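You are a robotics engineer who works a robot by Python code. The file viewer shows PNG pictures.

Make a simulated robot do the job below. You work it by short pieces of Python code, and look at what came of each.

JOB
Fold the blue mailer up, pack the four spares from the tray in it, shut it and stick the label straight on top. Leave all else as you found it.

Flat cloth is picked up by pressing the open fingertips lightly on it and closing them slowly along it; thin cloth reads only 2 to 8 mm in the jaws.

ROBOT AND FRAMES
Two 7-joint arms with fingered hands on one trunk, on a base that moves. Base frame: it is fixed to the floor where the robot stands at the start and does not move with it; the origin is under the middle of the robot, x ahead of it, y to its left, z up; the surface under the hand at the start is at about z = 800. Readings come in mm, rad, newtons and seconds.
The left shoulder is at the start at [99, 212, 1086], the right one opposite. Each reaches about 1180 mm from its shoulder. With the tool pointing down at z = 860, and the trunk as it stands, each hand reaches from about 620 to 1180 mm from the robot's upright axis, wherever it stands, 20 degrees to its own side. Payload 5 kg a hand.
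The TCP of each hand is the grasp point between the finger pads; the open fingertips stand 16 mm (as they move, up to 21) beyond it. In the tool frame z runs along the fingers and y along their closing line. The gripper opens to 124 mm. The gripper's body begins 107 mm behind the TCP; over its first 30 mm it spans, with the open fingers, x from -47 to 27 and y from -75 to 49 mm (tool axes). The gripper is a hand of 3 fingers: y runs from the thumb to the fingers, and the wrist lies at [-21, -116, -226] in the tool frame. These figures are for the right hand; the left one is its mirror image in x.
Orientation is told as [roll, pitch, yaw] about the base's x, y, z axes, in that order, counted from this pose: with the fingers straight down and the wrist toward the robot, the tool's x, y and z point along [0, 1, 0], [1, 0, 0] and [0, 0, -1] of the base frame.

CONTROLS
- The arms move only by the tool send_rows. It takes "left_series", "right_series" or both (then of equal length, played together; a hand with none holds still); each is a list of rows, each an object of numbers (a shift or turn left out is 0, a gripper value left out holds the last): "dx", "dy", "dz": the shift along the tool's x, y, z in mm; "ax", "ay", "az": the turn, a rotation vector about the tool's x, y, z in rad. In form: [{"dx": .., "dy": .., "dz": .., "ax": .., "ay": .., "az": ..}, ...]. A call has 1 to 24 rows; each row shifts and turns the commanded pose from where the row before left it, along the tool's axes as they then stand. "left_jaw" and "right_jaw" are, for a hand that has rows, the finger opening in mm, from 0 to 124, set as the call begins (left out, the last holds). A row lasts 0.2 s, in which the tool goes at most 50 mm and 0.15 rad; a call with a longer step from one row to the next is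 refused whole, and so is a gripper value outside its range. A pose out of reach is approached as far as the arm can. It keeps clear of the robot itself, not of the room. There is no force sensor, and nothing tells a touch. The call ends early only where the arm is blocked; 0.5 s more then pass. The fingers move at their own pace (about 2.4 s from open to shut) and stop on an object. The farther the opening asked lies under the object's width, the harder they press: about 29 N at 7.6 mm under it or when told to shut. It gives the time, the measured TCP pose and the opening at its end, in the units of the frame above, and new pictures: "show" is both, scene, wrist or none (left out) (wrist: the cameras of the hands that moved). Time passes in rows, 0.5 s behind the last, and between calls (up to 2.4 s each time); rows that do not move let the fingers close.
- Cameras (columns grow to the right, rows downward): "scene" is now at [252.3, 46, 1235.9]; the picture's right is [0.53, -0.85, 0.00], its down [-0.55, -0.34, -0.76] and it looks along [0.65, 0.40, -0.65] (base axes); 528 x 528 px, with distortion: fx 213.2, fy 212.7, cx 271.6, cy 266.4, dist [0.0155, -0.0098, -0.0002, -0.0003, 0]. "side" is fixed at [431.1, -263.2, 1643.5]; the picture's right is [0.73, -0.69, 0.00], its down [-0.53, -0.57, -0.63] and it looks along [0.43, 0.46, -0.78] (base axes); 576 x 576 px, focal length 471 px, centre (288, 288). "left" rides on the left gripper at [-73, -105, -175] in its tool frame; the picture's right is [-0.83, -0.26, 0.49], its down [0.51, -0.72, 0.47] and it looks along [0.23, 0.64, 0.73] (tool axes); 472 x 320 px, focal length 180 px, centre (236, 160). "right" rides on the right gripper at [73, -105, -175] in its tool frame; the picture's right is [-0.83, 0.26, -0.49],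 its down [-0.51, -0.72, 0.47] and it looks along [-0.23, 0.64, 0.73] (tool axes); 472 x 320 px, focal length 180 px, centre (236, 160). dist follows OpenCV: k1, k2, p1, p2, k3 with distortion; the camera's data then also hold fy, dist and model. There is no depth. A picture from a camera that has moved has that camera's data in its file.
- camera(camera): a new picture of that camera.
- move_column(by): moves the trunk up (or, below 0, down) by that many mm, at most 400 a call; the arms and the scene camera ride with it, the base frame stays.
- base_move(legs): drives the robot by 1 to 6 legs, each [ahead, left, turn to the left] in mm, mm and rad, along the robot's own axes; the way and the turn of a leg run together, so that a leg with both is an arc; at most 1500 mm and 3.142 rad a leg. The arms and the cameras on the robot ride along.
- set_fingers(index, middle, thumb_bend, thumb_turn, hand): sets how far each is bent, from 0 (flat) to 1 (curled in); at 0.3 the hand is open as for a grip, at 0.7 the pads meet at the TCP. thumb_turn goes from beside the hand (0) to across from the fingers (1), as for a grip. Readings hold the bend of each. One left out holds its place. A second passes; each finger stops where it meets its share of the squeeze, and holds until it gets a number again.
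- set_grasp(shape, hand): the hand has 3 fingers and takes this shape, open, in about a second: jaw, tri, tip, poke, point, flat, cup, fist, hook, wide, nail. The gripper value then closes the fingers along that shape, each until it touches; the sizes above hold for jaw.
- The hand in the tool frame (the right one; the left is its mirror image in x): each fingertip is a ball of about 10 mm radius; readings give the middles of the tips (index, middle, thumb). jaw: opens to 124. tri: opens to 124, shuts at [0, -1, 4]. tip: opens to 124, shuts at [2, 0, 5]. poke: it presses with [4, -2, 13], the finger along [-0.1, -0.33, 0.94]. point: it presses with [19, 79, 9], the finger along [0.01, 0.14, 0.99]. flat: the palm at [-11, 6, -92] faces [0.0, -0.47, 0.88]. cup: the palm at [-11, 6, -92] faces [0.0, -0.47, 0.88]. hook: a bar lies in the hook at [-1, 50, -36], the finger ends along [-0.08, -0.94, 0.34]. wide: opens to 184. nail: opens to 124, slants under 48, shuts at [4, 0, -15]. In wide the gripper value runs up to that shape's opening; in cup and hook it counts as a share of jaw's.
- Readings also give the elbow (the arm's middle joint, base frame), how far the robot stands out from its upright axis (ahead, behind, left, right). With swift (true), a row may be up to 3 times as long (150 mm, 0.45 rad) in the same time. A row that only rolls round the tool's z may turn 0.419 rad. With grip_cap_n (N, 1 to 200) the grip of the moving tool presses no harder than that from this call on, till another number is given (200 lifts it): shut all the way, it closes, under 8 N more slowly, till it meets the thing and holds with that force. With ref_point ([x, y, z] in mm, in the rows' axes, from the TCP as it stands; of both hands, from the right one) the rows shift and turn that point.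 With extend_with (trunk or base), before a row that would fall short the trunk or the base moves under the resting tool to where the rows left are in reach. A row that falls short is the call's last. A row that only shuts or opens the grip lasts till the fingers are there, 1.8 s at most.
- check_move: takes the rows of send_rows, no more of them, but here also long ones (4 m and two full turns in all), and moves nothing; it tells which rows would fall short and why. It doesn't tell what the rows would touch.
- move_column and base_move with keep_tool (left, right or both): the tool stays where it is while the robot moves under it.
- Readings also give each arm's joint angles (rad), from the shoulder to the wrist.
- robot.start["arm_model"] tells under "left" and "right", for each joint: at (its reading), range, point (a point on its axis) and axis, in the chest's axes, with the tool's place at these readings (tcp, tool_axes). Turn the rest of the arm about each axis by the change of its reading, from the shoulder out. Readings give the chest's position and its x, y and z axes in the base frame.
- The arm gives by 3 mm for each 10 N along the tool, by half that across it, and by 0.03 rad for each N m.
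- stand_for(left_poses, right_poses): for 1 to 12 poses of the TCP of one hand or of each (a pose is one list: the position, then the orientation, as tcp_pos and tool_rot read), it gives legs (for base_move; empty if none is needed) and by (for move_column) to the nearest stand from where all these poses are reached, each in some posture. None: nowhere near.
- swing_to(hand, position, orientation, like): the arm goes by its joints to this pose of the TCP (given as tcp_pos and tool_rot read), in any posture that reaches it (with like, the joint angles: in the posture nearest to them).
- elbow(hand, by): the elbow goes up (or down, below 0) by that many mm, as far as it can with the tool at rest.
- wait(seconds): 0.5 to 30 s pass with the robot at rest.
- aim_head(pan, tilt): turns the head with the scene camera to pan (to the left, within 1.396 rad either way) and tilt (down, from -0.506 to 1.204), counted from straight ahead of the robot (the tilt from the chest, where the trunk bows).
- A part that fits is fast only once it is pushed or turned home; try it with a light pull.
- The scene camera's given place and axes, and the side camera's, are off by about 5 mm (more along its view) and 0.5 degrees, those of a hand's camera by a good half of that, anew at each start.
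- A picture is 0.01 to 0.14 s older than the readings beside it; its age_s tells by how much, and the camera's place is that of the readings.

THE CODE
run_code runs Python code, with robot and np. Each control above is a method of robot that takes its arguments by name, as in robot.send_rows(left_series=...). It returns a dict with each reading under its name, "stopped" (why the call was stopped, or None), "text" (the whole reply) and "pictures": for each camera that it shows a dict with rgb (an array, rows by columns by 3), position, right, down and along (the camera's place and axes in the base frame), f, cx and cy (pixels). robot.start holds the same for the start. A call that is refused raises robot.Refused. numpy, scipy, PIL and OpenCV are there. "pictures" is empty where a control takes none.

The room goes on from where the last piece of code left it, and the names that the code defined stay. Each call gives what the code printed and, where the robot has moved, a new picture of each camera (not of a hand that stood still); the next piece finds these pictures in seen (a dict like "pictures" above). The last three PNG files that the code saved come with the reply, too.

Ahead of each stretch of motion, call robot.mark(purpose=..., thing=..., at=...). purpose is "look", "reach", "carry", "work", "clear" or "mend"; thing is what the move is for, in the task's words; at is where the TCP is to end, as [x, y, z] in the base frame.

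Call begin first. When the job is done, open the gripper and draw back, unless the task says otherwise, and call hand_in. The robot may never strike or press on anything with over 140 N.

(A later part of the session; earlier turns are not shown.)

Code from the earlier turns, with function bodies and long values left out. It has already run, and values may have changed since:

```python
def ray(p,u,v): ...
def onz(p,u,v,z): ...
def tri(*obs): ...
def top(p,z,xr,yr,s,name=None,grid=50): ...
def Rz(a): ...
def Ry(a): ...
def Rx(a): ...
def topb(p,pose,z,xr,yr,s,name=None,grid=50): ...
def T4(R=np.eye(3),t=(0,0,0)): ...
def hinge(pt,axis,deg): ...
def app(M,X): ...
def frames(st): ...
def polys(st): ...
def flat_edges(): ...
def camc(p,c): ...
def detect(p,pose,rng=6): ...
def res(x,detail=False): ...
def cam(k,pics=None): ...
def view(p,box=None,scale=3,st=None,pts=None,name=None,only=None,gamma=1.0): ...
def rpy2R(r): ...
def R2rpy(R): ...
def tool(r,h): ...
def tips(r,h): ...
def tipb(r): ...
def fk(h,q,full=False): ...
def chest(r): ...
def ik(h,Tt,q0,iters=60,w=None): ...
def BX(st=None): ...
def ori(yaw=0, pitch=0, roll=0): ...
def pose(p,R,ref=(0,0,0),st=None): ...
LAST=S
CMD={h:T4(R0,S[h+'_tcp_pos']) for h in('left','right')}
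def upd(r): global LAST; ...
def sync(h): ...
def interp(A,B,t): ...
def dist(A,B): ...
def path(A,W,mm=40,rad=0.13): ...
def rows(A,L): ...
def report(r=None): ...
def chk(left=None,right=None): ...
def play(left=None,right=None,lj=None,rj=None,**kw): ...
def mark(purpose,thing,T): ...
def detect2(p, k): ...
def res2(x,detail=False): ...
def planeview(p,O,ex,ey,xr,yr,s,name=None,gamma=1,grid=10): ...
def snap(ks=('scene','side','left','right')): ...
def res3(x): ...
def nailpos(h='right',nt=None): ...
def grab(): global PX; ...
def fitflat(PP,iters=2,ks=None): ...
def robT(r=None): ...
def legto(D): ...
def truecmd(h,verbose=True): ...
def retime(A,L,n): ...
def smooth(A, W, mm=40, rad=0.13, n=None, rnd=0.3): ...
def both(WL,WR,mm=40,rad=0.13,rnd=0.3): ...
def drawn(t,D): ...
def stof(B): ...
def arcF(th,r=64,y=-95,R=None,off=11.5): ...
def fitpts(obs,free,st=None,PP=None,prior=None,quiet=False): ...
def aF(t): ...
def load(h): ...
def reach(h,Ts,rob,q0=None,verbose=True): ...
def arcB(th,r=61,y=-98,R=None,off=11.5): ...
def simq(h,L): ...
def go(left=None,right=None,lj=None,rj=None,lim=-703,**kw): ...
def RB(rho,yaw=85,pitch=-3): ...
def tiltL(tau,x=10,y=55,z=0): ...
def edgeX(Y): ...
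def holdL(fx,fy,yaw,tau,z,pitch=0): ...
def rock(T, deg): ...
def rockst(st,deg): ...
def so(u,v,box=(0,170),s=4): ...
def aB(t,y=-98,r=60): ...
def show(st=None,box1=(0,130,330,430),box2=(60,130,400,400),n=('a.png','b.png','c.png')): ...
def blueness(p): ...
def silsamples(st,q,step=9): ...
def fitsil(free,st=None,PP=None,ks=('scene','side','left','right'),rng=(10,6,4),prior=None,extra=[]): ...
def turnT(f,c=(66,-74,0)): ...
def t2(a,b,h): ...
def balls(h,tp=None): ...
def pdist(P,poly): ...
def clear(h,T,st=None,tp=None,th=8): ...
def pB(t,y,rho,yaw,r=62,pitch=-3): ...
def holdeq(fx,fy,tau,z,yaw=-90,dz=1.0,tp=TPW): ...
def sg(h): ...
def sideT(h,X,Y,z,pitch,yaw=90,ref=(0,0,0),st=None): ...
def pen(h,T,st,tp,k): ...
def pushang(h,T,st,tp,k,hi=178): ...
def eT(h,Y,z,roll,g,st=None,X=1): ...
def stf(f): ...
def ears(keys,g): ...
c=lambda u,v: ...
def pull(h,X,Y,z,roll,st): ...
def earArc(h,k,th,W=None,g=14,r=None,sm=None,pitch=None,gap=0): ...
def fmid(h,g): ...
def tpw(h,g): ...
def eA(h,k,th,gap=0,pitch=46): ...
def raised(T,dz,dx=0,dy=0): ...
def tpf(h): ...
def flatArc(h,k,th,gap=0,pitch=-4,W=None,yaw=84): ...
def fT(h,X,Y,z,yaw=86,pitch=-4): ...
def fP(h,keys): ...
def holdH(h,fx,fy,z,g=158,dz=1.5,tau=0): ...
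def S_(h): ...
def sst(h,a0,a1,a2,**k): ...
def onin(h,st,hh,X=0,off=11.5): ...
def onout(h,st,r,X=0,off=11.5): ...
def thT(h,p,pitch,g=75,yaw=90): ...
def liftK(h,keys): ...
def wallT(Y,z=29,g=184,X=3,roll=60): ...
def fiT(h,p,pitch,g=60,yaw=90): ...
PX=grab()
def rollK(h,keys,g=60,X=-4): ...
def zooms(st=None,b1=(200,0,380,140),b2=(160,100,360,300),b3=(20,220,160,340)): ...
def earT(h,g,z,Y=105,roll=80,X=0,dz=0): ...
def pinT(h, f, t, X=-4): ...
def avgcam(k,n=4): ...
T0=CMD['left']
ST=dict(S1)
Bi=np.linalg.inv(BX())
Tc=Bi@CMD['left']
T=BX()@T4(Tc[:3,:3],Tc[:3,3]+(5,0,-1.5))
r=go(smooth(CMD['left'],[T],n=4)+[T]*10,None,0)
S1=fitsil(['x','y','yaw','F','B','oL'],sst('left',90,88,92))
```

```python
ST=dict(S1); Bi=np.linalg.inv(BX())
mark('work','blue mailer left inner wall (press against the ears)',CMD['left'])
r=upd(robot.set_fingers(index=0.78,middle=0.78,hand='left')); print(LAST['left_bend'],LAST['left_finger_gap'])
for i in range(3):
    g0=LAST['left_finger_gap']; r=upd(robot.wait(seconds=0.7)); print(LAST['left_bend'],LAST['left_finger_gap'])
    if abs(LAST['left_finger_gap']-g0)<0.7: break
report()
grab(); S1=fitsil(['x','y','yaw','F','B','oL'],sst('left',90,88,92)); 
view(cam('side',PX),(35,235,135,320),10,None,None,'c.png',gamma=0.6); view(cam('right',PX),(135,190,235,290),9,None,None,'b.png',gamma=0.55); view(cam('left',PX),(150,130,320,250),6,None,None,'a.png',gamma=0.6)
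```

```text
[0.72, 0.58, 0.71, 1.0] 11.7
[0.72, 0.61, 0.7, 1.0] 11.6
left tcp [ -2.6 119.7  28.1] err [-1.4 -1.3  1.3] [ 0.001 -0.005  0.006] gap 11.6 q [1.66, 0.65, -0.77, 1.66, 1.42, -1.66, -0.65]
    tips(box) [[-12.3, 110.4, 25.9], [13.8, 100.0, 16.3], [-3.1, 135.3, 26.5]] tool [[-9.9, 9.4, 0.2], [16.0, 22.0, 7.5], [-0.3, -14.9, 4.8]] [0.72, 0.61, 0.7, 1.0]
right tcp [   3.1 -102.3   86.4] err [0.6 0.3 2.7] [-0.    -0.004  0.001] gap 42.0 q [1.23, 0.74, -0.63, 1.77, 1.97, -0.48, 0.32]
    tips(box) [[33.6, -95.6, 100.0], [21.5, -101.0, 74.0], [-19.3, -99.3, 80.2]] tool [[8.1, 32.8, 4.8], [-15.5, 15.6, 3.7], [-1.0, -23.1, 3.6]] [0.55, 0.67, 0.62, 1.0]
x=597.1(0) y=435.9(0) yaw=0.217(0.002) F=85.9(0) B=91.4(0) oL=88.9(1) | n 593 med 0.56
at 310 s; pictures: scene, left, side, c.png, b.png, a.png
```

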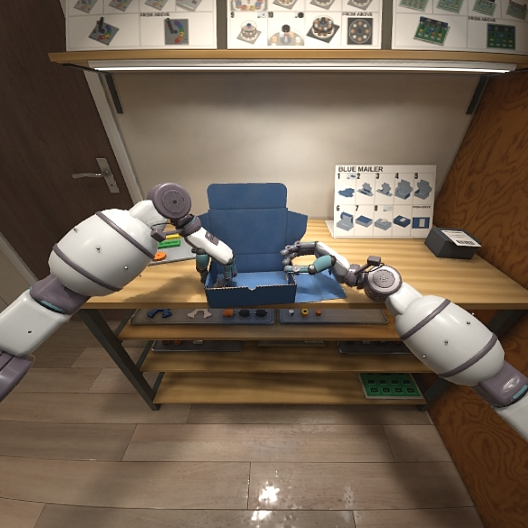

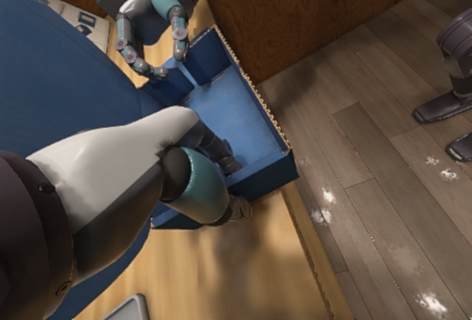

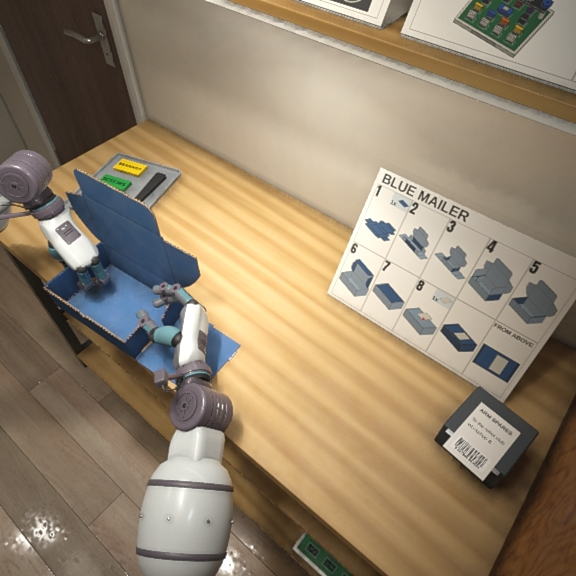

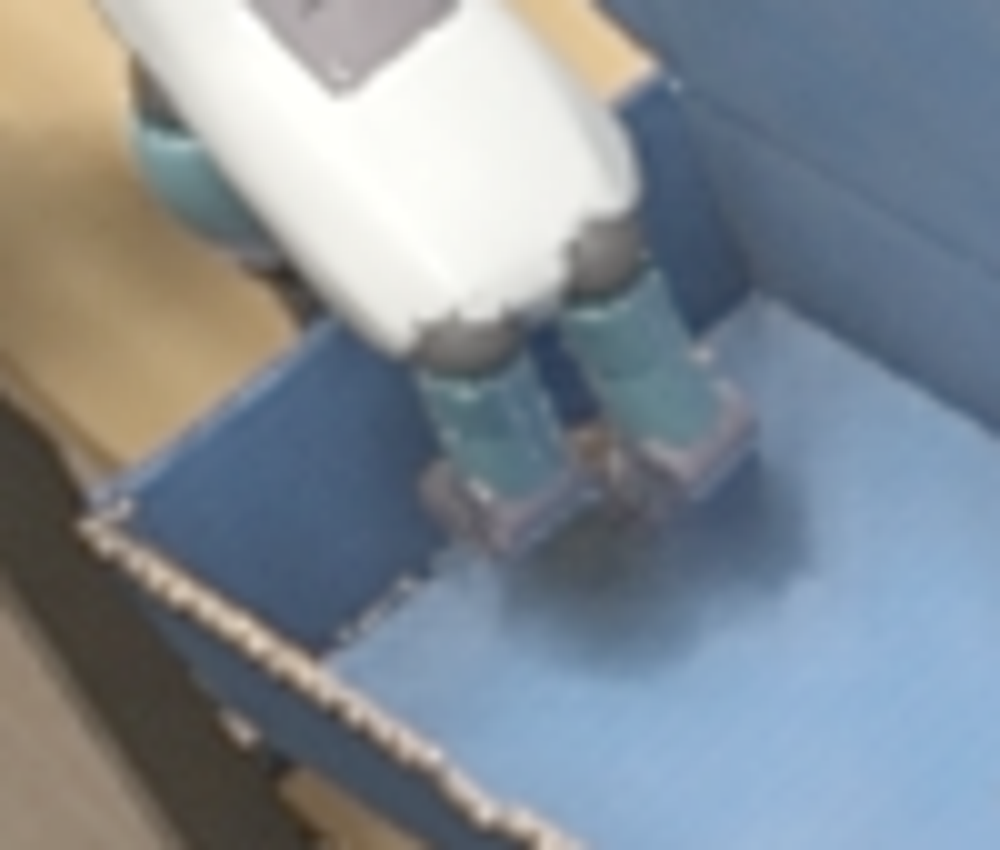

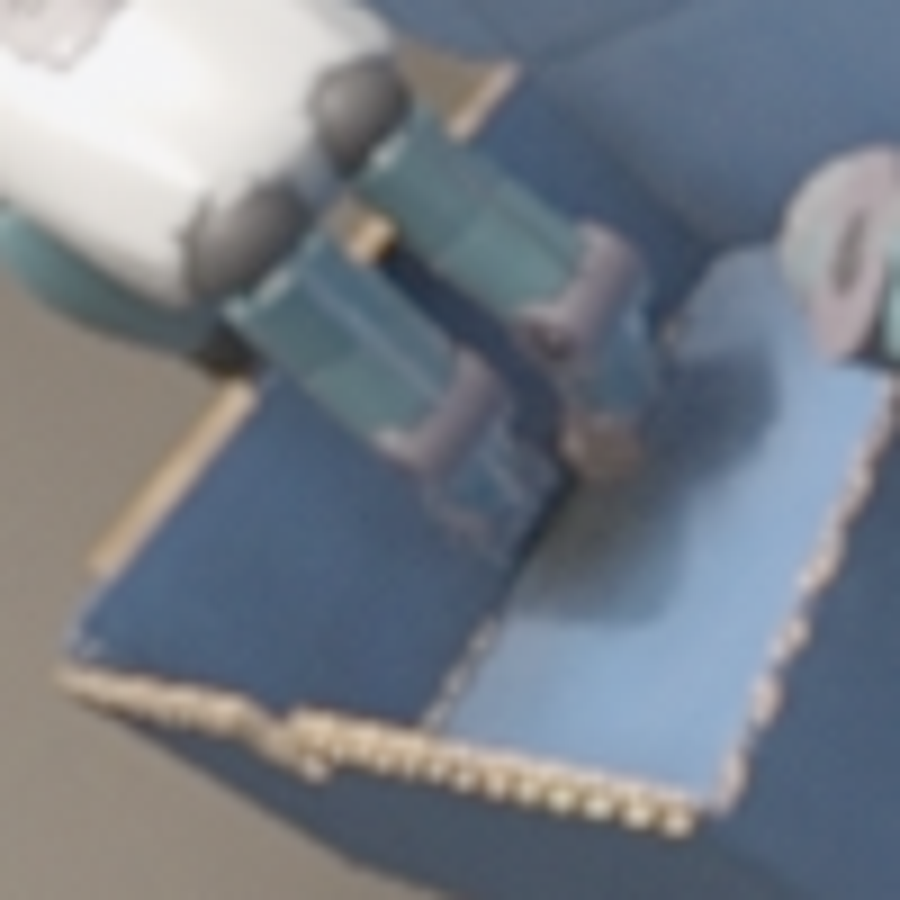

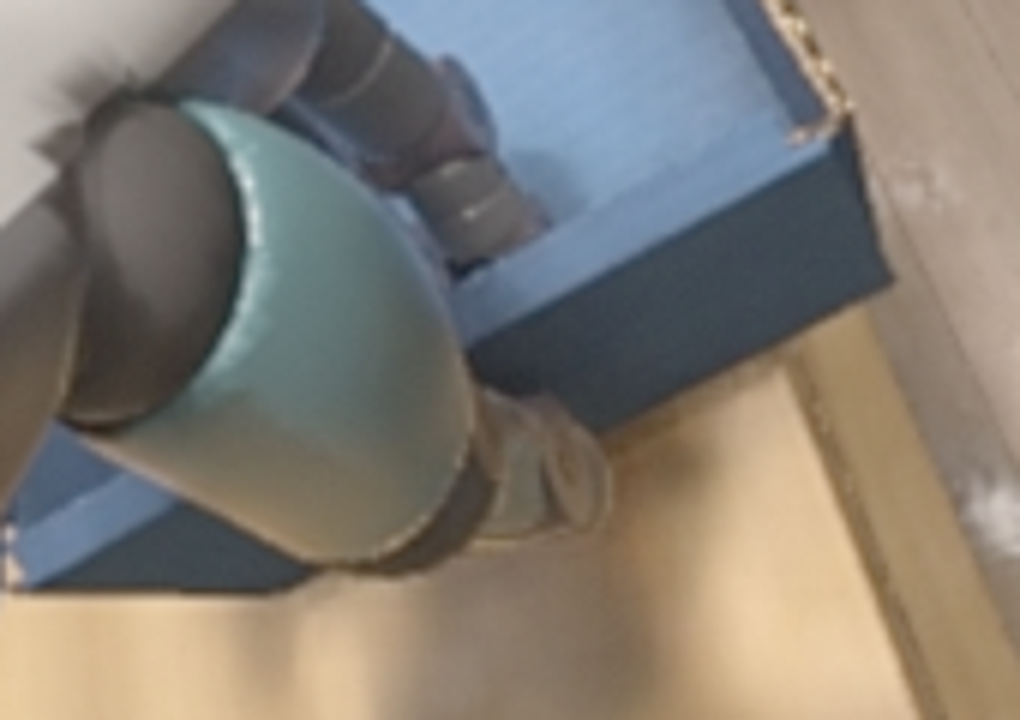

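```python
ST=dict(S1); ST.update(sL=75,iL=106,eFL=90,eBL=90); Bi=np.linalg.inv(BX())
def hh(TL_,tpl,TR_,tpr):
    A=balls('left',tpl); B_=balls('right',tpr); a=app(TL_,[b[1] for b in A]); b=app(TR_,[x[1] for x in B_])
    D=np.linalg.norm(a[:,None]-b[None],axis=2)-np.array([x[2] for x in A])[:,None]-np.array([x[2] for x in B_])[None]
    i,j=np.unravel_index(D.argmin(),D.shape); return 'L%s-R%s %+d'%(A[i][0],B_[j][0],round(D.min()))
def prT(h,X,Y,z,yaw,pitch,g=20,roll=0,k=0): return pose((X,Y,z),ori(yaw,pitch,roll),tpw(h,g)[k])
TLn=tool(LAST,'left')
for yaw,pitch,roll in[(0,22,0),(15,22,0),(25,22,0),(25,22,8),(35,25,8),(15,25,10)]:
    T=prT('right',-62,113.3,90,yaw,pitch,20,roll)
    o=simq('right',smooth(CMD['right'],[raised(CMD['right'],40),raised(T,30)]))[-1]
    print(yaw,pitch,roll,np.round(app(Bi@T,tpw('right',20))).tolist(),hh(TLn,None,T,tpw('right',20)),clear('right',T,tp=tpw('right',20)),np.round(o[0],2),np.round(o[3]))
```

```text
0 22 0 [[-62.0, 113.0, 90.0], [-62.0, 89.0, 90.0], [-100.0, 105.0, 75.0]] Lpalm-RmidP +0 F:thT+6 eFL:idxT+4 oL:idxT+3 sL:idxT-1 iL:idxT-1 [ 1.96  0.29 -1.34  2.13  0.38 -1.82  1.41] [-159. -298.  176.]
15 22 0 [[-62.0, 113.0, 90.0], [-56.0, 90.0, 90.0], [-96.0, 95.0, 75.0]] Lpalm-RmidP -6 F:thT+3 eFL:idxT+4 oL:idxT+3 sL:idxT-1 iL:idxT-1 [ 1.91  0.4  -1.28  2.17  0.44 -1.54  1.21] [-178. -350.  161.]
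25 22 0 [[-62.0, 113.0, 90.0], [-52.0, 92.0, 90.0], [-93.0, 90.0, 75.0]] Lpalm-RmidP -8 F:thD+8,thT-1 eFL:idxT+4 oL:idxT+3 sL:idxT-1 iL:idxT-1 [ 1.88  0.47 -1.24  2.16  0.53 -1.35  1.05] [-191. -380.  155.]
25 22 8 [[-62.0, 113.0, 90.0], [-51.0, 92.0, 87.0], [-92.0, 90.0, 74.0]] Lpalm-RmidP -12 F:thD+7,thT-1 eFL:idxT+4 oL:idxT+3 sL:idxT-1 iL:idxT-1 [ 1.84  0.51 -1.19  2.15  0.6  -1.22  1.05] [-206. -402.  140.]
35 25 8 [[-62.0, 113.0, 90.0], [-47.0, 95.0, 87.0], [-87.0, 85.0, 72.0]] Lpalm-RmidP -13 F:thD+0,thT-6 eFL:idxT+4 oL:idxT+3 sL:idxT-1 iL:idxT-1 [ 1.78  0.56 -1.14  2.12  0.71 -1.02  0.84] [-224. -422.  125.]
15 25 10 [[-62.0, 113.0, 90.0], [-54.0, 91.0, 86.0], [-95.0, 96.0, 72.0]] Lpalm-RmidP -6 F:thT+2 eFL:idxT+4 oL:idxT+3 sL:idxT-1 iL:idxT-1 [ 1.79  0.47 -1.19  2.2   0.41 -1.36  1.21] [-205. -382.  119.]
at 310 s; pictures: none, as the robot has not moved
```

```python
res=[]
for k in(0,1):
  for yaw in(0,15,30,45,60):
    for pitch in(25,30,35,40):
      for g in(20,35,50):
        for roll in(-10,0,10):
          T=prT('right',-64,113.3,90,yaw,pitch,g,roll,k); tp=tpw('right',g)
          d=int(hh(TLn,None,T,tp).split()[-1]); c=clear('right',T,tp=tp,th=6); other=('mid' if k==0 else 'idx')
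          if d>=9 and 'th' not in c and other not in c:
              M=app(Bi@T,[(14 if k==0 else -15,36,-96),tp[k]]); arm=np.hypot(*(M[0]-M[1])[:2]); res.append((round(arm),k,yaw,pitch,g,roll,d))
res.sort(); 
for x in res[:25]: print(x)
```

```text
(29, 1, 30, 25, 20, 0, 9)
(36, 0, 0, 25, 35, 0, 9)
(36, 1, 0, 25, 35, 0, 9)
(36, 1, 15, 25, 35, 0, 10)
(36, 1, 30, 25, 35, 0, 11)
(37, 1, 0, 30, 20, 0, 10)
(37, 1, 15, 30, 20, 0, 11)
(37, 1, 30, 30, 20, 0, 12)
(38, 0, 0, 30, 20, 0, 10)
(40, 1, 0, 25, 35, -10, 11)
(40, 1, 0, 30, 20, 10, 9)
(41, 1, 0, 30, 20, -10, 11)
(41, 1, 15, 30, 20, -10, 14)
(42, 0, 0, 25, 35, -10, 9)
(43, 0, 0, 25, 50, 0, 13)
(43, 0, 0, 30, 20, -10, 11)
(43, 1, 0, 25, 50, 0, 13)
(43, 1, 15, 25, 50, 0, 13)
(43, 1, 30, 25, 50, 0, 14)
(44, 0, 0, 25, 50, 10, 12)
(44, 0, 0, 30, 35, 0, 14)
(44, 1, 0, 30, 35, 0, 14)
(44, 1, 15, 30, 35, 0, 15)
(44, 1, 30, 30, 35, 0, 15)
(45, 1, 0, 25, 50, 10, 12)
at 310 s; pictures: none, as the robot has not moved
```

```python
PT=prT('right',-64,113.3,90,30,26,26,0,1); tp=tpw('right',26)
def boff(T,dx=0,dy=0,dz=0): return BX()@T4(np.eye(3),(dx,dy,dz))@Bi@T
P0=boff(PT,-3,0,14); A=boff(CMD['right'],-6,0,22)
R1=smooth(CMD['right'],[A],15,0.1)
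R2=smooth(A,[boff(interp(A,P0,0.3),-35,0,40),boff(interp(A,P0,0.8),-25,0,35),P0],35,0.13)
ok=True
for T,o in zip(R1+R2,simq('right',R1+R2)):
    c=clear('right',T,tp=tp,th=8); d=hh(TLn,None,T,tp); print(np.round(app(Bi@T,tp)).tolist(),d,c,np.round(o[3]))
```

```text
[[21.0, -97.0, 106.0], [26.0, -101.0, 83.0], [-23.0, -100.0, 89.0]] LmidP-RidxT +134 eFR:thD+5 eBR:midD+7 dR:midP+8,midD+8 [-385. -507.    1.]
[[18.0, -97.0, 117.0], [23.0, -101.0, 94.0], [-26.0, -100.0, 100.0]] LmidP-RidxT +136  [-384. -512.    8.]
[[-2.0, -76.0, 129.0], [4.0, -82.0, 107.0], [-45.0, -81.0, 110.0]] LidxP-RidxT +116  [-375. -536.   46.]
[[-21.0, -54.0, 140.0], [-14.0, -63.0, 119.0], [-63.0, -62.0, 120.0]] LidxP-RidxT +96  [-365. -552.   83.]
[[-39.0, -33.0, 149.0], [-31.0, -44.0, 130.0], [-80.0, -43.0, 128.0]] LidxP-RidxT +81  [-354. -553.  100.]
[[-50.0, -12.0, 152.0], [-41.0, -25.0, 135.0], [-90.0, -24.0, 130.0]] LidxP-RidxT +67  [-341. -543.   99.]
[[-59.0, 9.0, 152.0], [-49.0, -6.0, 136.0], [-97.0, -5.0, 129.0]] LidxP-RidxT +54  [-325. -529.   98.]
[[-66.0, 30.0, 150.0], [-55.0, 13.0, 136.0], [-103.0, 14.0, 126.0]] LidxP-RmidT +42  [-305. -512.   99.]
[[-73.0, 51.0, 147.0], [-62.0, 33.0, 136.0], [-109.0, 32.0, 124.0]] LidxP-RmidT +35  [-284. -492.  103.]
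[[-79.0, 72.0, 144.0], [-68.0, 53.0, 135.0], [-114.0, 51.0, 121.0]] Lpalm-RmidT +31  [-262. -469.  109.]
[[-83.0, 93.0, 137.0], [-71.0, 73.0, 131.0], [-117.0, 69.0, 115.0]] Lpalm-RmidD +26  [-240. -442.  115.]
[[-82.0, 114.0, 122.0], [-70.0, 93.0, 119.0], [-115.0, 87.0, 101.0]] Lpalm-RmidP +15  [-221. -414.  119.]
[[-79.0, 134.0, 104.0], [-67.0, 113.0, 104.0], [-111.0, 106.0, 84.0]] Lpalm-RmidP +9  [-204. -383.  122.]
at 310 s; pictures: none, as the robot has not moved
```

```python
mark('reach','blue mailer left wall top (press it down)',P0)
r=go(None,R1); r=go(None,R2,None,26,grip_cap_n=200); report()
grab(); S1=fitsil(['x','y','yaw','F','B','oL']); show(S1)
```

```text
right elbow y min/end -512 -512
right elbow now [-386. -513.    5.]
right elbow y min/end -553 -383
right elbow now [-207. -379.  109.]
left tcp [ -2.7 117.1  28.7] err [ 0.4 -0.8  1.9] [-0.    -0.002  0.004] gap 11.0 q [1.66, 0.65, -0.77, 1.66, 1.42, -1.67, -0.65]
    tips(box) [[-13.4, 109.7, 28.4], [13.8, 97.5, 16.8], [-1.1, 133.8, 27.4]] tool [[-10.9, 7.0, -1.2], [16.0, 22.0, 7.5], [2.0, -16.1, 4.7]] [0.72, 0.61, 0.7, 1.0]
right tcp [-94.2 115.3  97. ] err [ 1.   0.3 -3. ] [-0.004  0.001 -0.002] gap 26.3 q [1.77, 0.46, -1.21, 2.2, 0.43, -1.28, 0.98]
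    tips(box) [[-79.4, 133.4, 102.8], [-65.5, 112.4, 102.0], [-111.9, 104.8, 84.8]] tool [[8.3, 22.2, 4.3], [-16.8, 23.3, 5.8], [-0.2, -23.8, 2.0]] [0.62, 0.62, 0.62, 1.0]
x=585.6(0) y=436.8(0) yaw=0.095(0.002) F=85.8(1) B=91.1(0) oL=90.5(1) | n 366 med 0.52
at 313 s; pictures: scene, right, side, a.png, b.png, c.png
```

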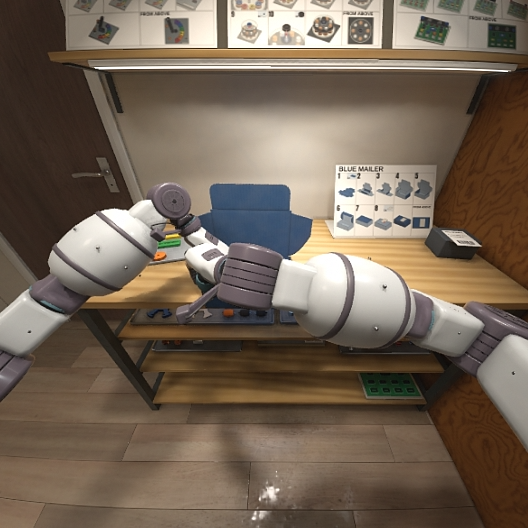

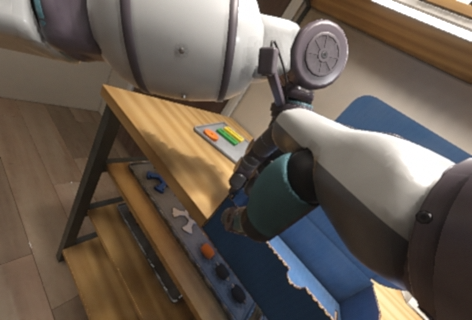

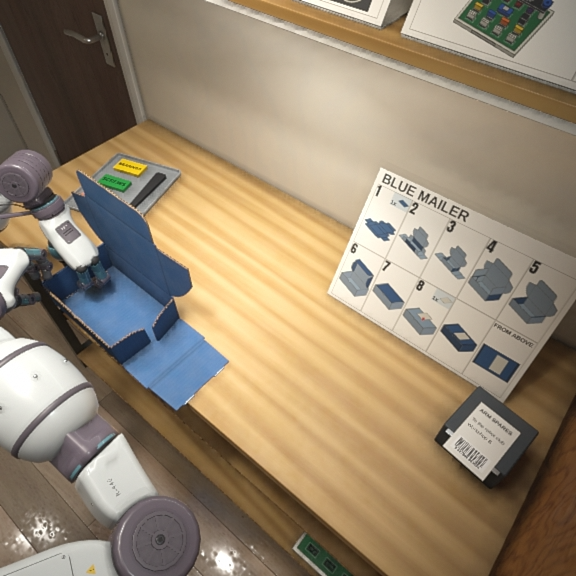

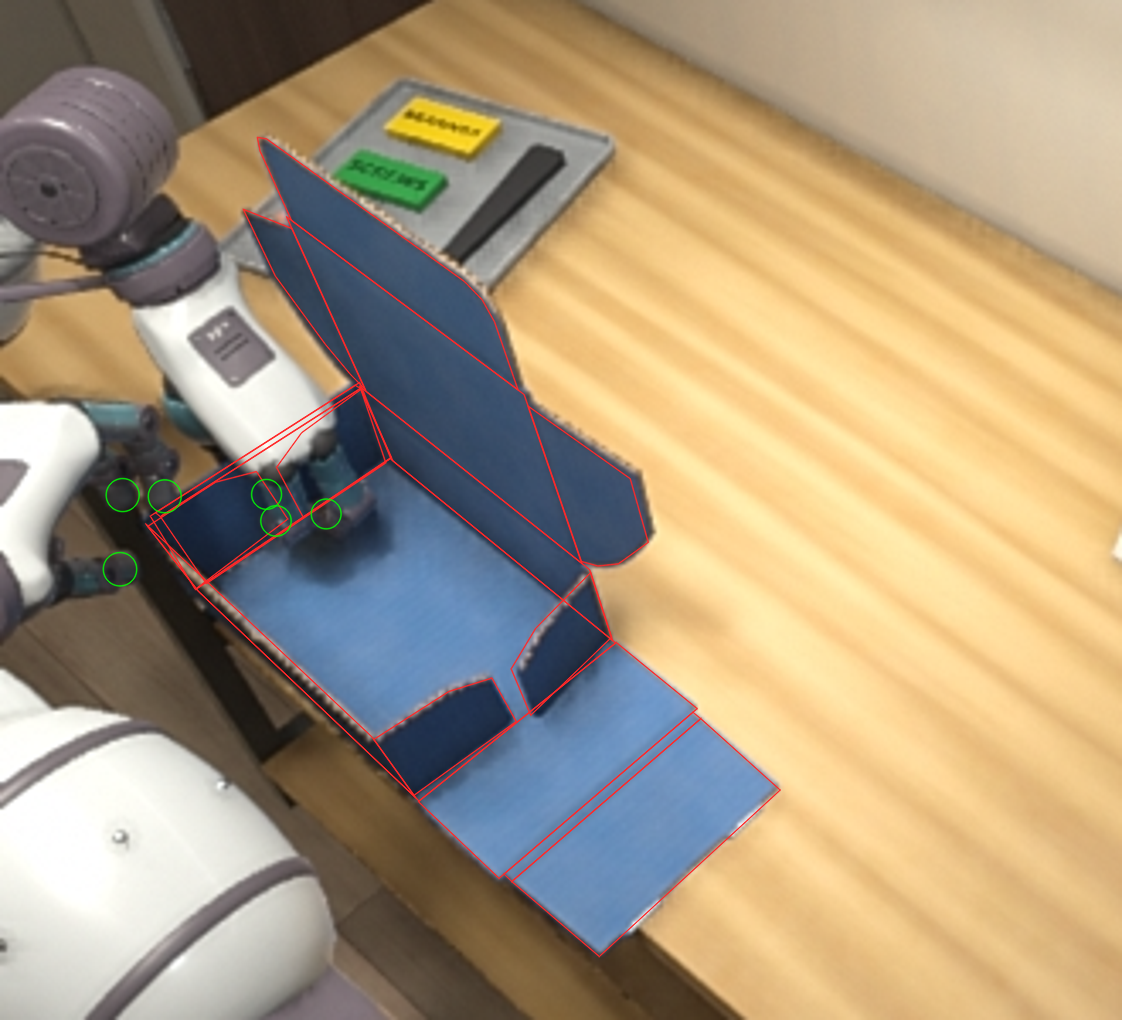

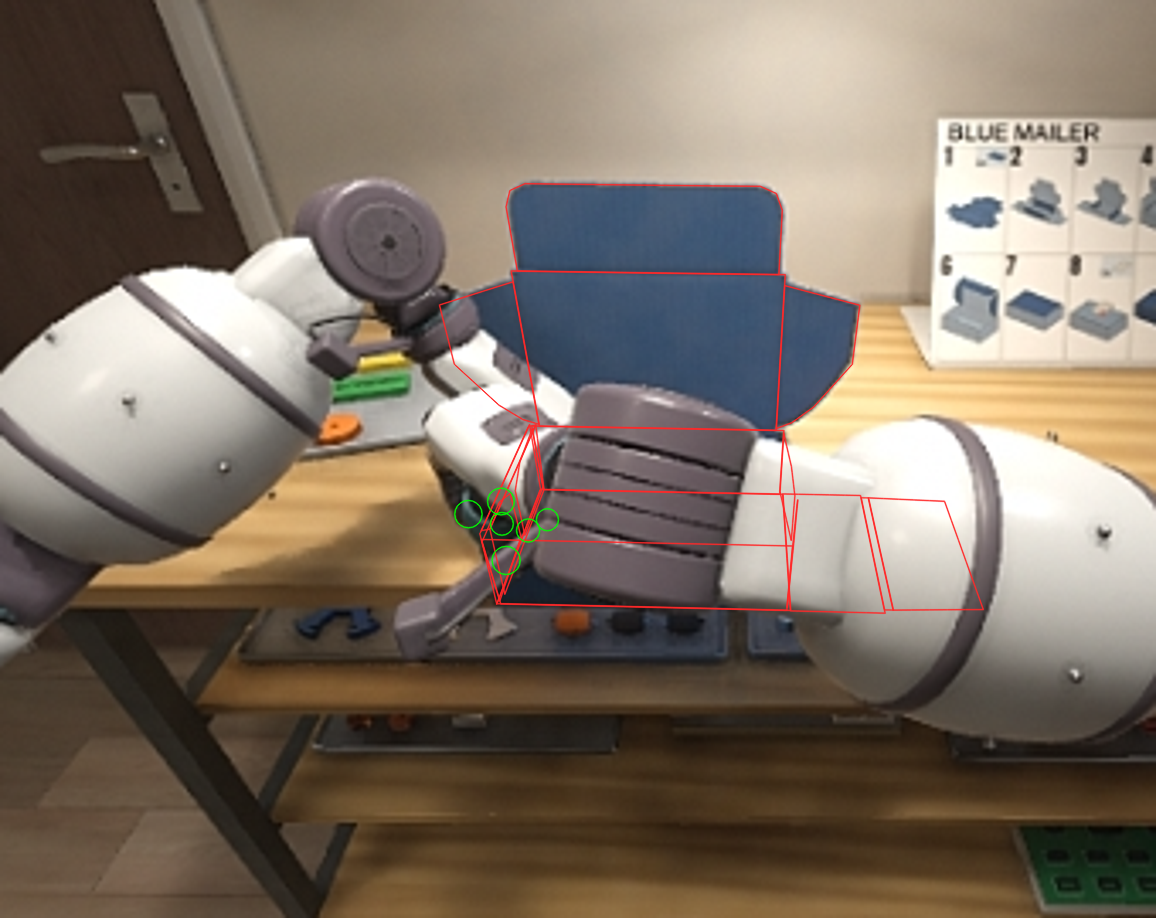

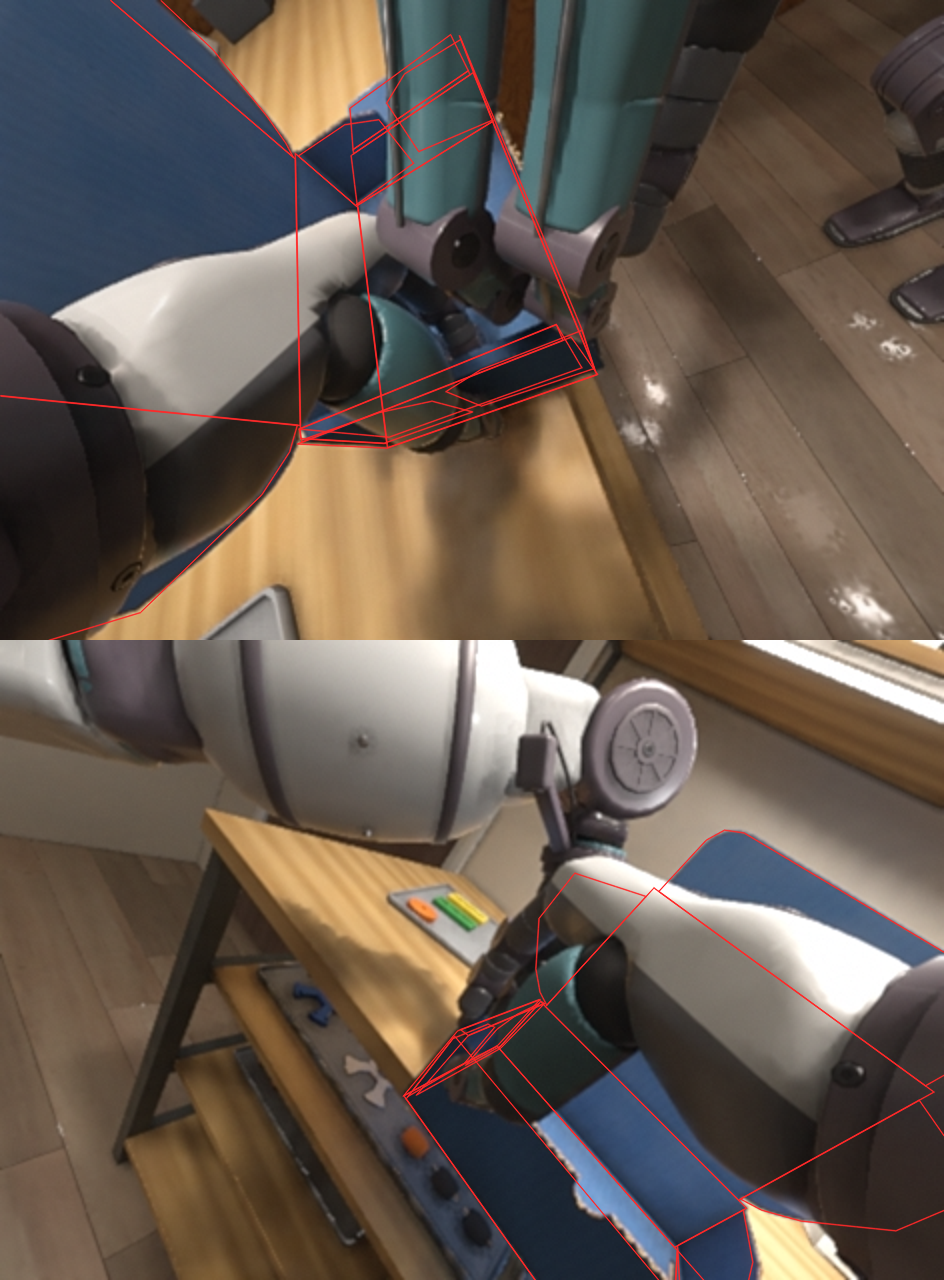

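```python
ST=fitsil(['x','y','yaw','F','B','oL','eFR','eBR'],S1); S2=fitsil(['x','y','z','yaw','pitch','roll','F','B','oL'],ST); Bi=np.linalg.inv(BX()); report()
TLn=tool(LAST,'left')
for X in(-58,-62,-66):
    PT=prT('right',X,113.3,88,37,26,26,0,1); print(X,hh(TLn,None,PT,None),clear('right',PT))
print(edgeX(-260),edgeX(0),edgeX(116))
view(cam('left',PX),(200,120,330,230),8,None,None,'a.png',gamma=0.6); view(cam('side',PX),(20,235,120,320),10,None,None,'c.png',gamma=0.6)
```

```text
x=585.8(0) y=437.2(1) yaw=0.094(0.002) F=85.5(1) B=91.1(0) oL=90.6(1) eFR=83.0(25) eBR=79.2(3) | n 358 med 0.5
x=584.4(1) y=436.6(1) z=803.6(0) yaw=0.099(0.002) pitch=0.022(0.006) roll=0.002(0.003) F=85.5(1) B=92.0(0) oL=91.9(1) | n 350 med 0.46
left tcp [ -6.  113.4  28.7] err [ 0.5 -0.8  1.9] [-0.    -0.002  0.004] gap 11.0 q [1.66, 0.65, -0.77, 1.66, 1.42, -1.67, -0.65]
    tips(box) [[-15.7, 104.8, 28.4], [12.8, 96.0, 16.8], [-6.5, 130.3, 27.4]] tool [[-10.9, 7.0, -1.2], [16.0, 22.0, 7.5], [2.0, -16.1, 4.7]] [0.72, 0.61, 0.7, 1.0]
right tcp [-96.6 100.3  97. ] err [ 0.9  0.5 -3. ] [-0.004  0.001 -0.002] gap 26.3 q [1.77, 0.46, -1.21, 2.2, 0.43, -1.28, 0.98]
    tips(box) [[-84.2, 120.1, 102.8], [-67.8, 101.1, 102.0], [-112.9, 87.8, 84.8]] tool [[8.3, 22.2, 4.3], [-16.8, 23.3, 5.8], [-0.2, -23.8, 2.0]] [0.62, 0.62, 0.62, 1.0]
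-58 Lpalm-RmidP +6 eFL:midT+3 oL:idxT+6,midT+1 sL:idxT+6,midT-2 iL:midT-2
-62 Lpalm-RmidP +9 eFL:midT+4 oL:idxT+6,midT+1 sL:idxT+6,midT-2 iL:midT-2
-66 Lpalm-RmidP +13 eFL:midT+4 oL:idxT+6,midT+1 sL:idxT+7,midT-2 iL:midT-2
-42.3259003418053 -51.522233768740264 -55.62521329768048
at 313 s; pictures: a.png, c.png
```

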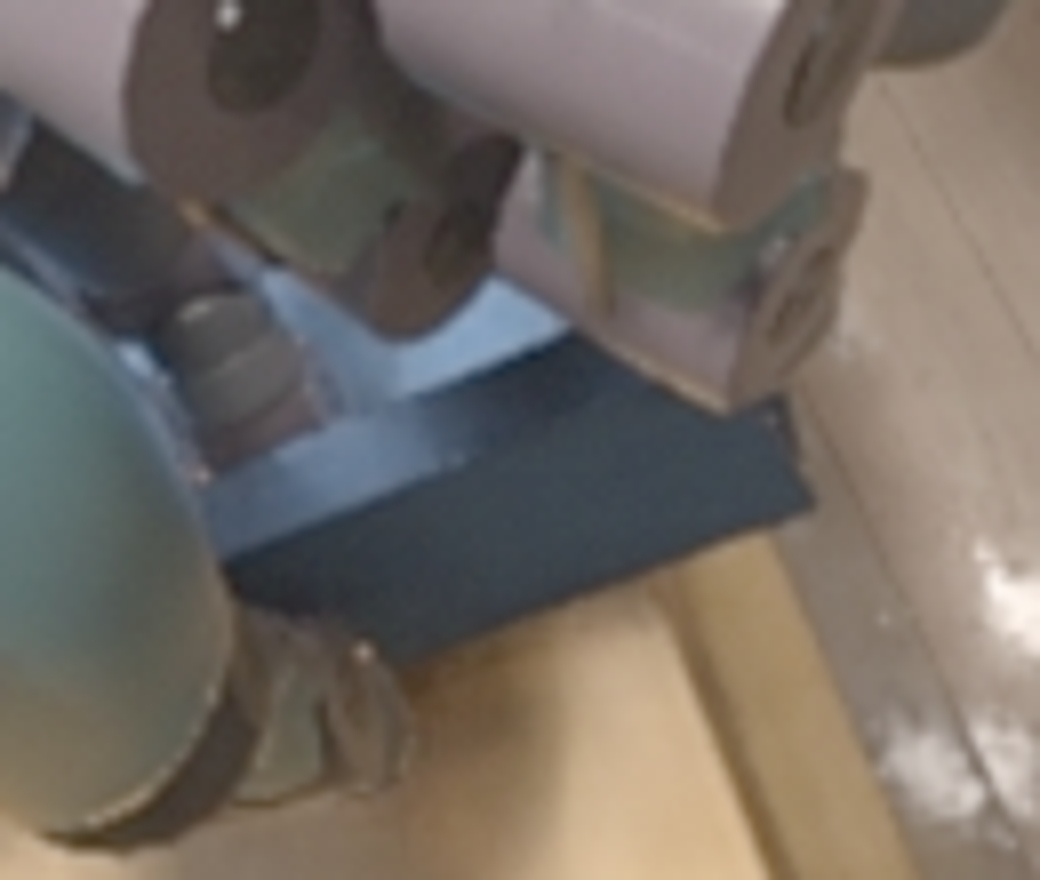

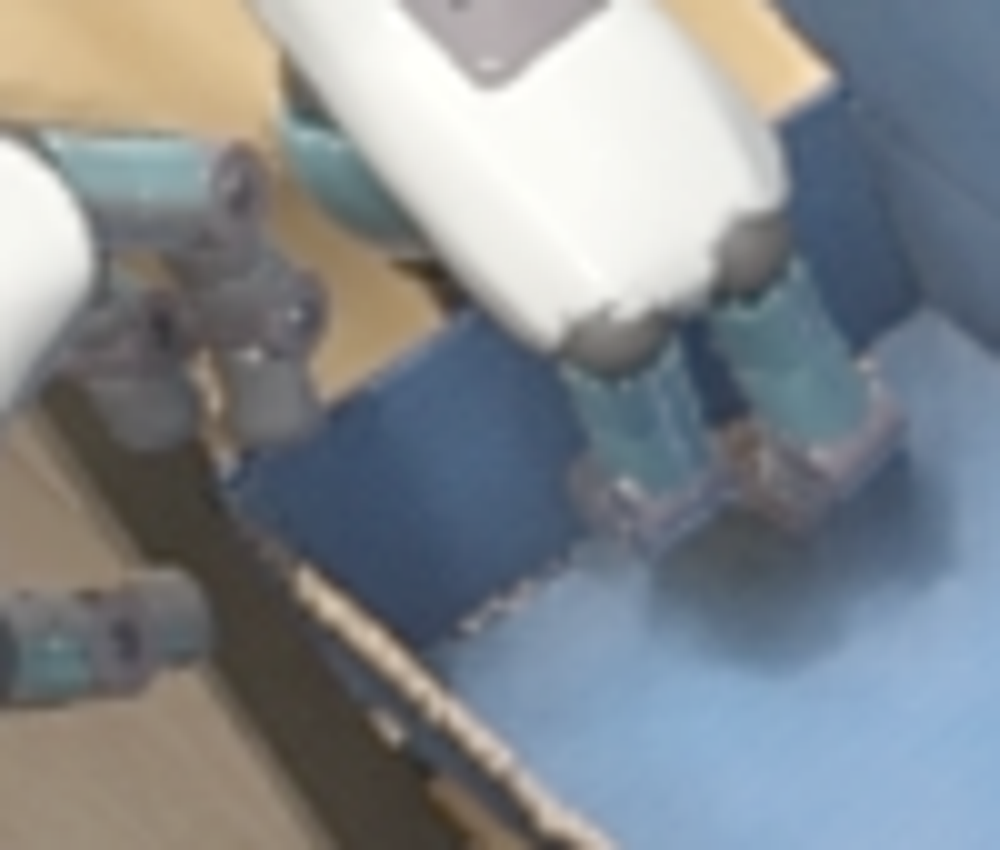

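```python
ref=LAST['right_fingertips'][1]
PT=pose((-59,113.3,90),ori(35,26,0),ref)
mark('work','blue mailer left wall top (press it down)',boff(PT,0,0,-3))
L=smooth(CMD['right'],[boff(PT,0,0,9),boff(PT,0,0,2)],7,0.08,rnd=0.3)+[boff(PT,0,0,d) for d in(-2,-6,-10,-14,-14)]
r=go(None,L); report()
grab(); view(cam('left',PX),(200,120,330,230),8,None,None,'a.png',gamma=0.6); view(cam('side',PX),(20,235,120,320),10,None,None,'c.png',gamma=0.6)
```

```text
right elbow y min/end -372 -363
right elbow now [-210. -361.   89.]
left tcp [ -7.4 112.9  26.4] err [-0.9 -1.2 -0.4] [-0.002 -0.004  0.006] gap 11.1 q [1.65, 0.65, -0.77, 1.66, 1.42, -1.66, -0.65]
    tips(box) [[-17.1, 104.3, 26.1], [11.5, 95.6, 14.6], [-8.5, 128.1, 24.0]] tool [[-10.9, 7.0, -1.2], [16.0, 22.0, 7.5], [1.2, -14.3, 5.4]] [0.72, 0.61, 0.7, 1.0]
right tcp [-89.2 114.4  82.6] err [-1.3  0.8 11.6] [ 0.    -0.027  0.003] gap 27.4 q [1.74, 0.42, -1.23, 2.17, 0.33, -1.29, 1.0]
    tips(box) [[-76.3, 133.8, 88.8], [-62.4, 115.1, 89.8], [-105.5, 102.4, 69.9]] tool [[8.3, 22.2, 4.3], [-15.0, 23.0, 4.0], [-0.2, -23.8, 2.0]] [0.62, 0.62, 0.62, 1.0]
at 315 s; pictures: scene, right, side, a.png, c.png
```

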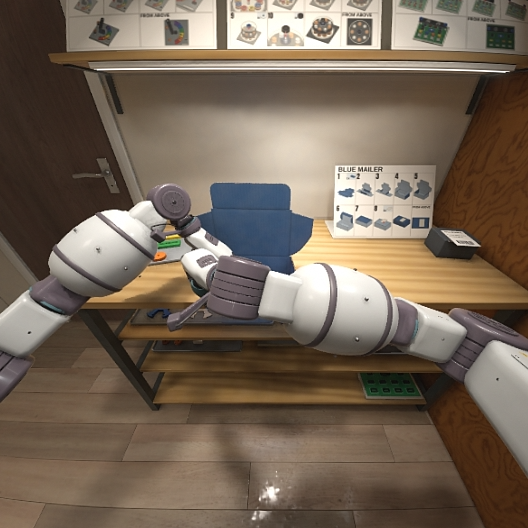

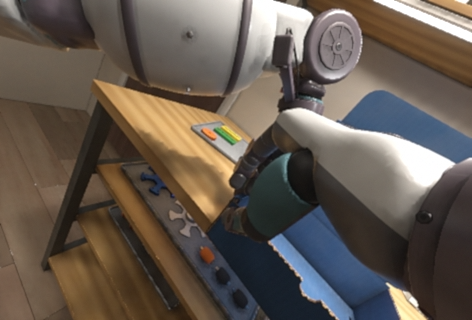

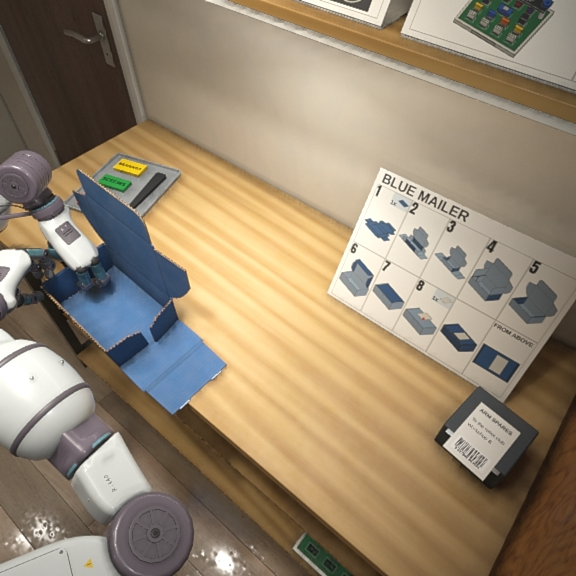

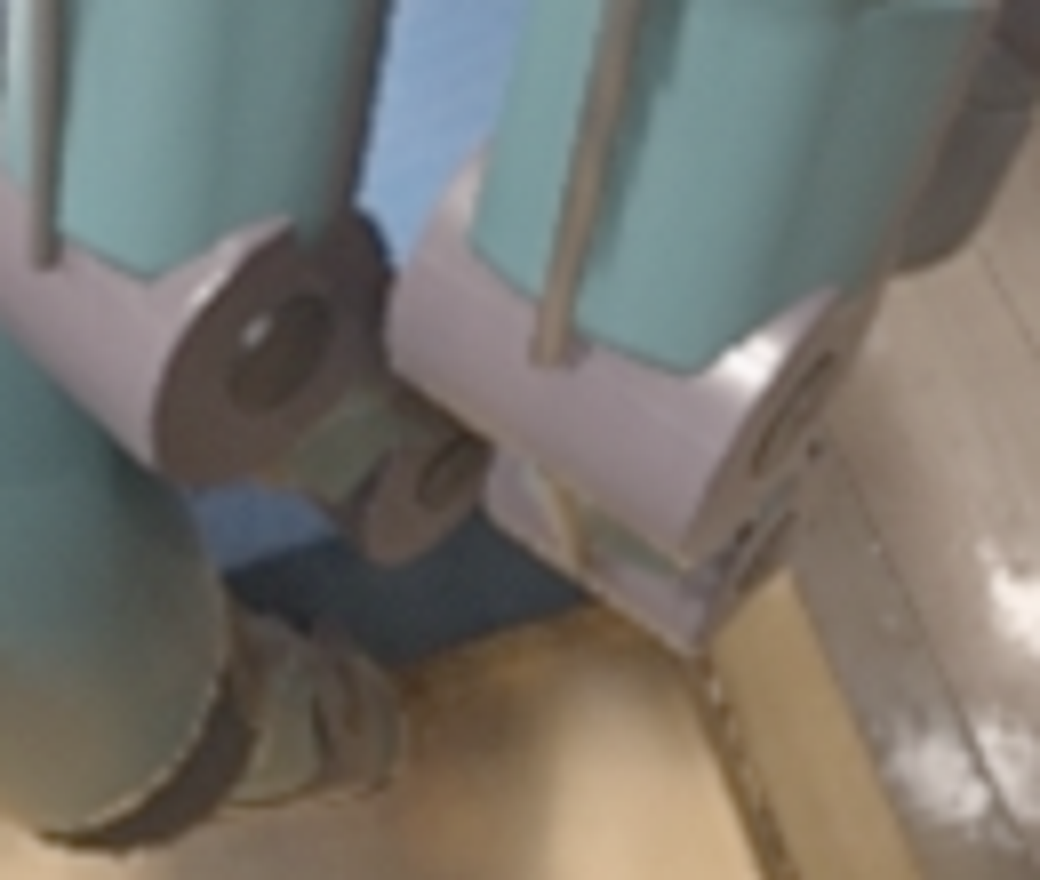

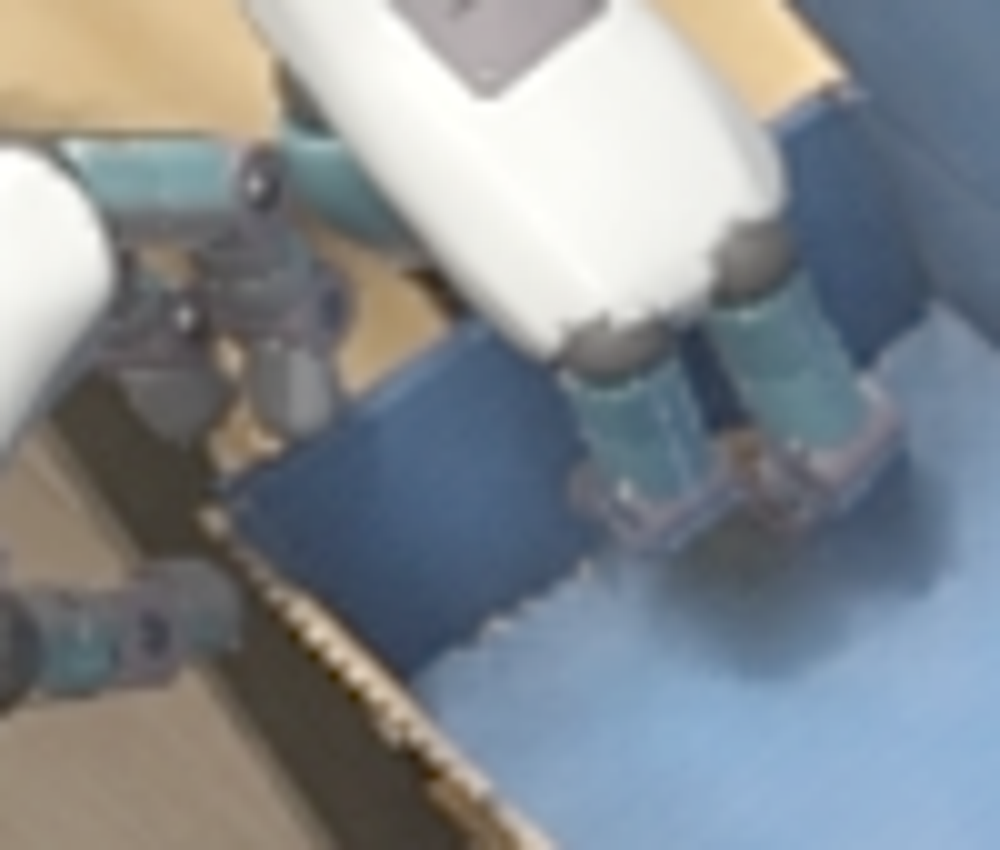

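```python
mark('clear','blue mailer left wall (let go, see if it holds)',boff(PT,0,0,10))
r=go(None,[boff(PT,0,0,d) for d in(-7,1,10)])
r=go([raised(CMD['left'],2),raised(CMD['left'],4),raised(CMD['left'],5)],None,50); report()
grab(); S1=fitsil(['x','y','yaw','F','B','oL'],dict(ST,sL=90,iL=90)); 
view(cam('left',PX),(200,120,330,230),8,None,None,'a.png',gamma=0.6); view(cam('side',PX),(20,235,140,330),9,None,None,'c.png',gamma=0.6); view(cam('side',PX),(20,235,140,330),9,S1,None,'b.png',gamma=0.6)
```

```text
right elbow y min/end -361 -359
right elbow now [-203. -360.  102.]
left tcp [ -6.4 111.9  32.1] err [ 0.1 -2.3  0.3] [-0.001 -0.001  0.005] gap 30.5 q [1.66, 0.65, -0.77, 1.66, 1.43, -1.67, -0.65]
    tips(box) [[-12.8, 87.3, 23.7], [14.4, 87.3, 20.3], [-8.4, 137.0, 33.5]] tool [[-10.0, 24.5, 3.4], [16.9, 29.2, 5.9], [1.7, -24.9, 3.8]] [0.62, 0.57, 0.62, 1.0]
right tcp [-87.3 112.6  94. ] err [ 0.6 -1.  -1. ] [-0.003 -0.     0.   ] gap 26.4 q [1.76, 0.42, -1.21, 2.17, 0.39, -1.31, 1.0]
    tips(box) [[-74.1, 132.0, 99.8], [-60.1, 112.9, 100.1], [-103.9, 100.6, 81.8]] tool [[8.3, 22.2, 4.3], [-15.4, 22.8, 4.3], [-0.2, -23.8, 2.0]] [0.62, 0.62, 0.62, 1.0]
x=582.7(0) y=437.9(0) yaw=0.066(0.002) F=83.5(1) B=88.8(0) oL=93.2(1) | n 412 med 0.55
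at 318 s; pictures: scene, right, left, side, a.png, c.png, b.png
```

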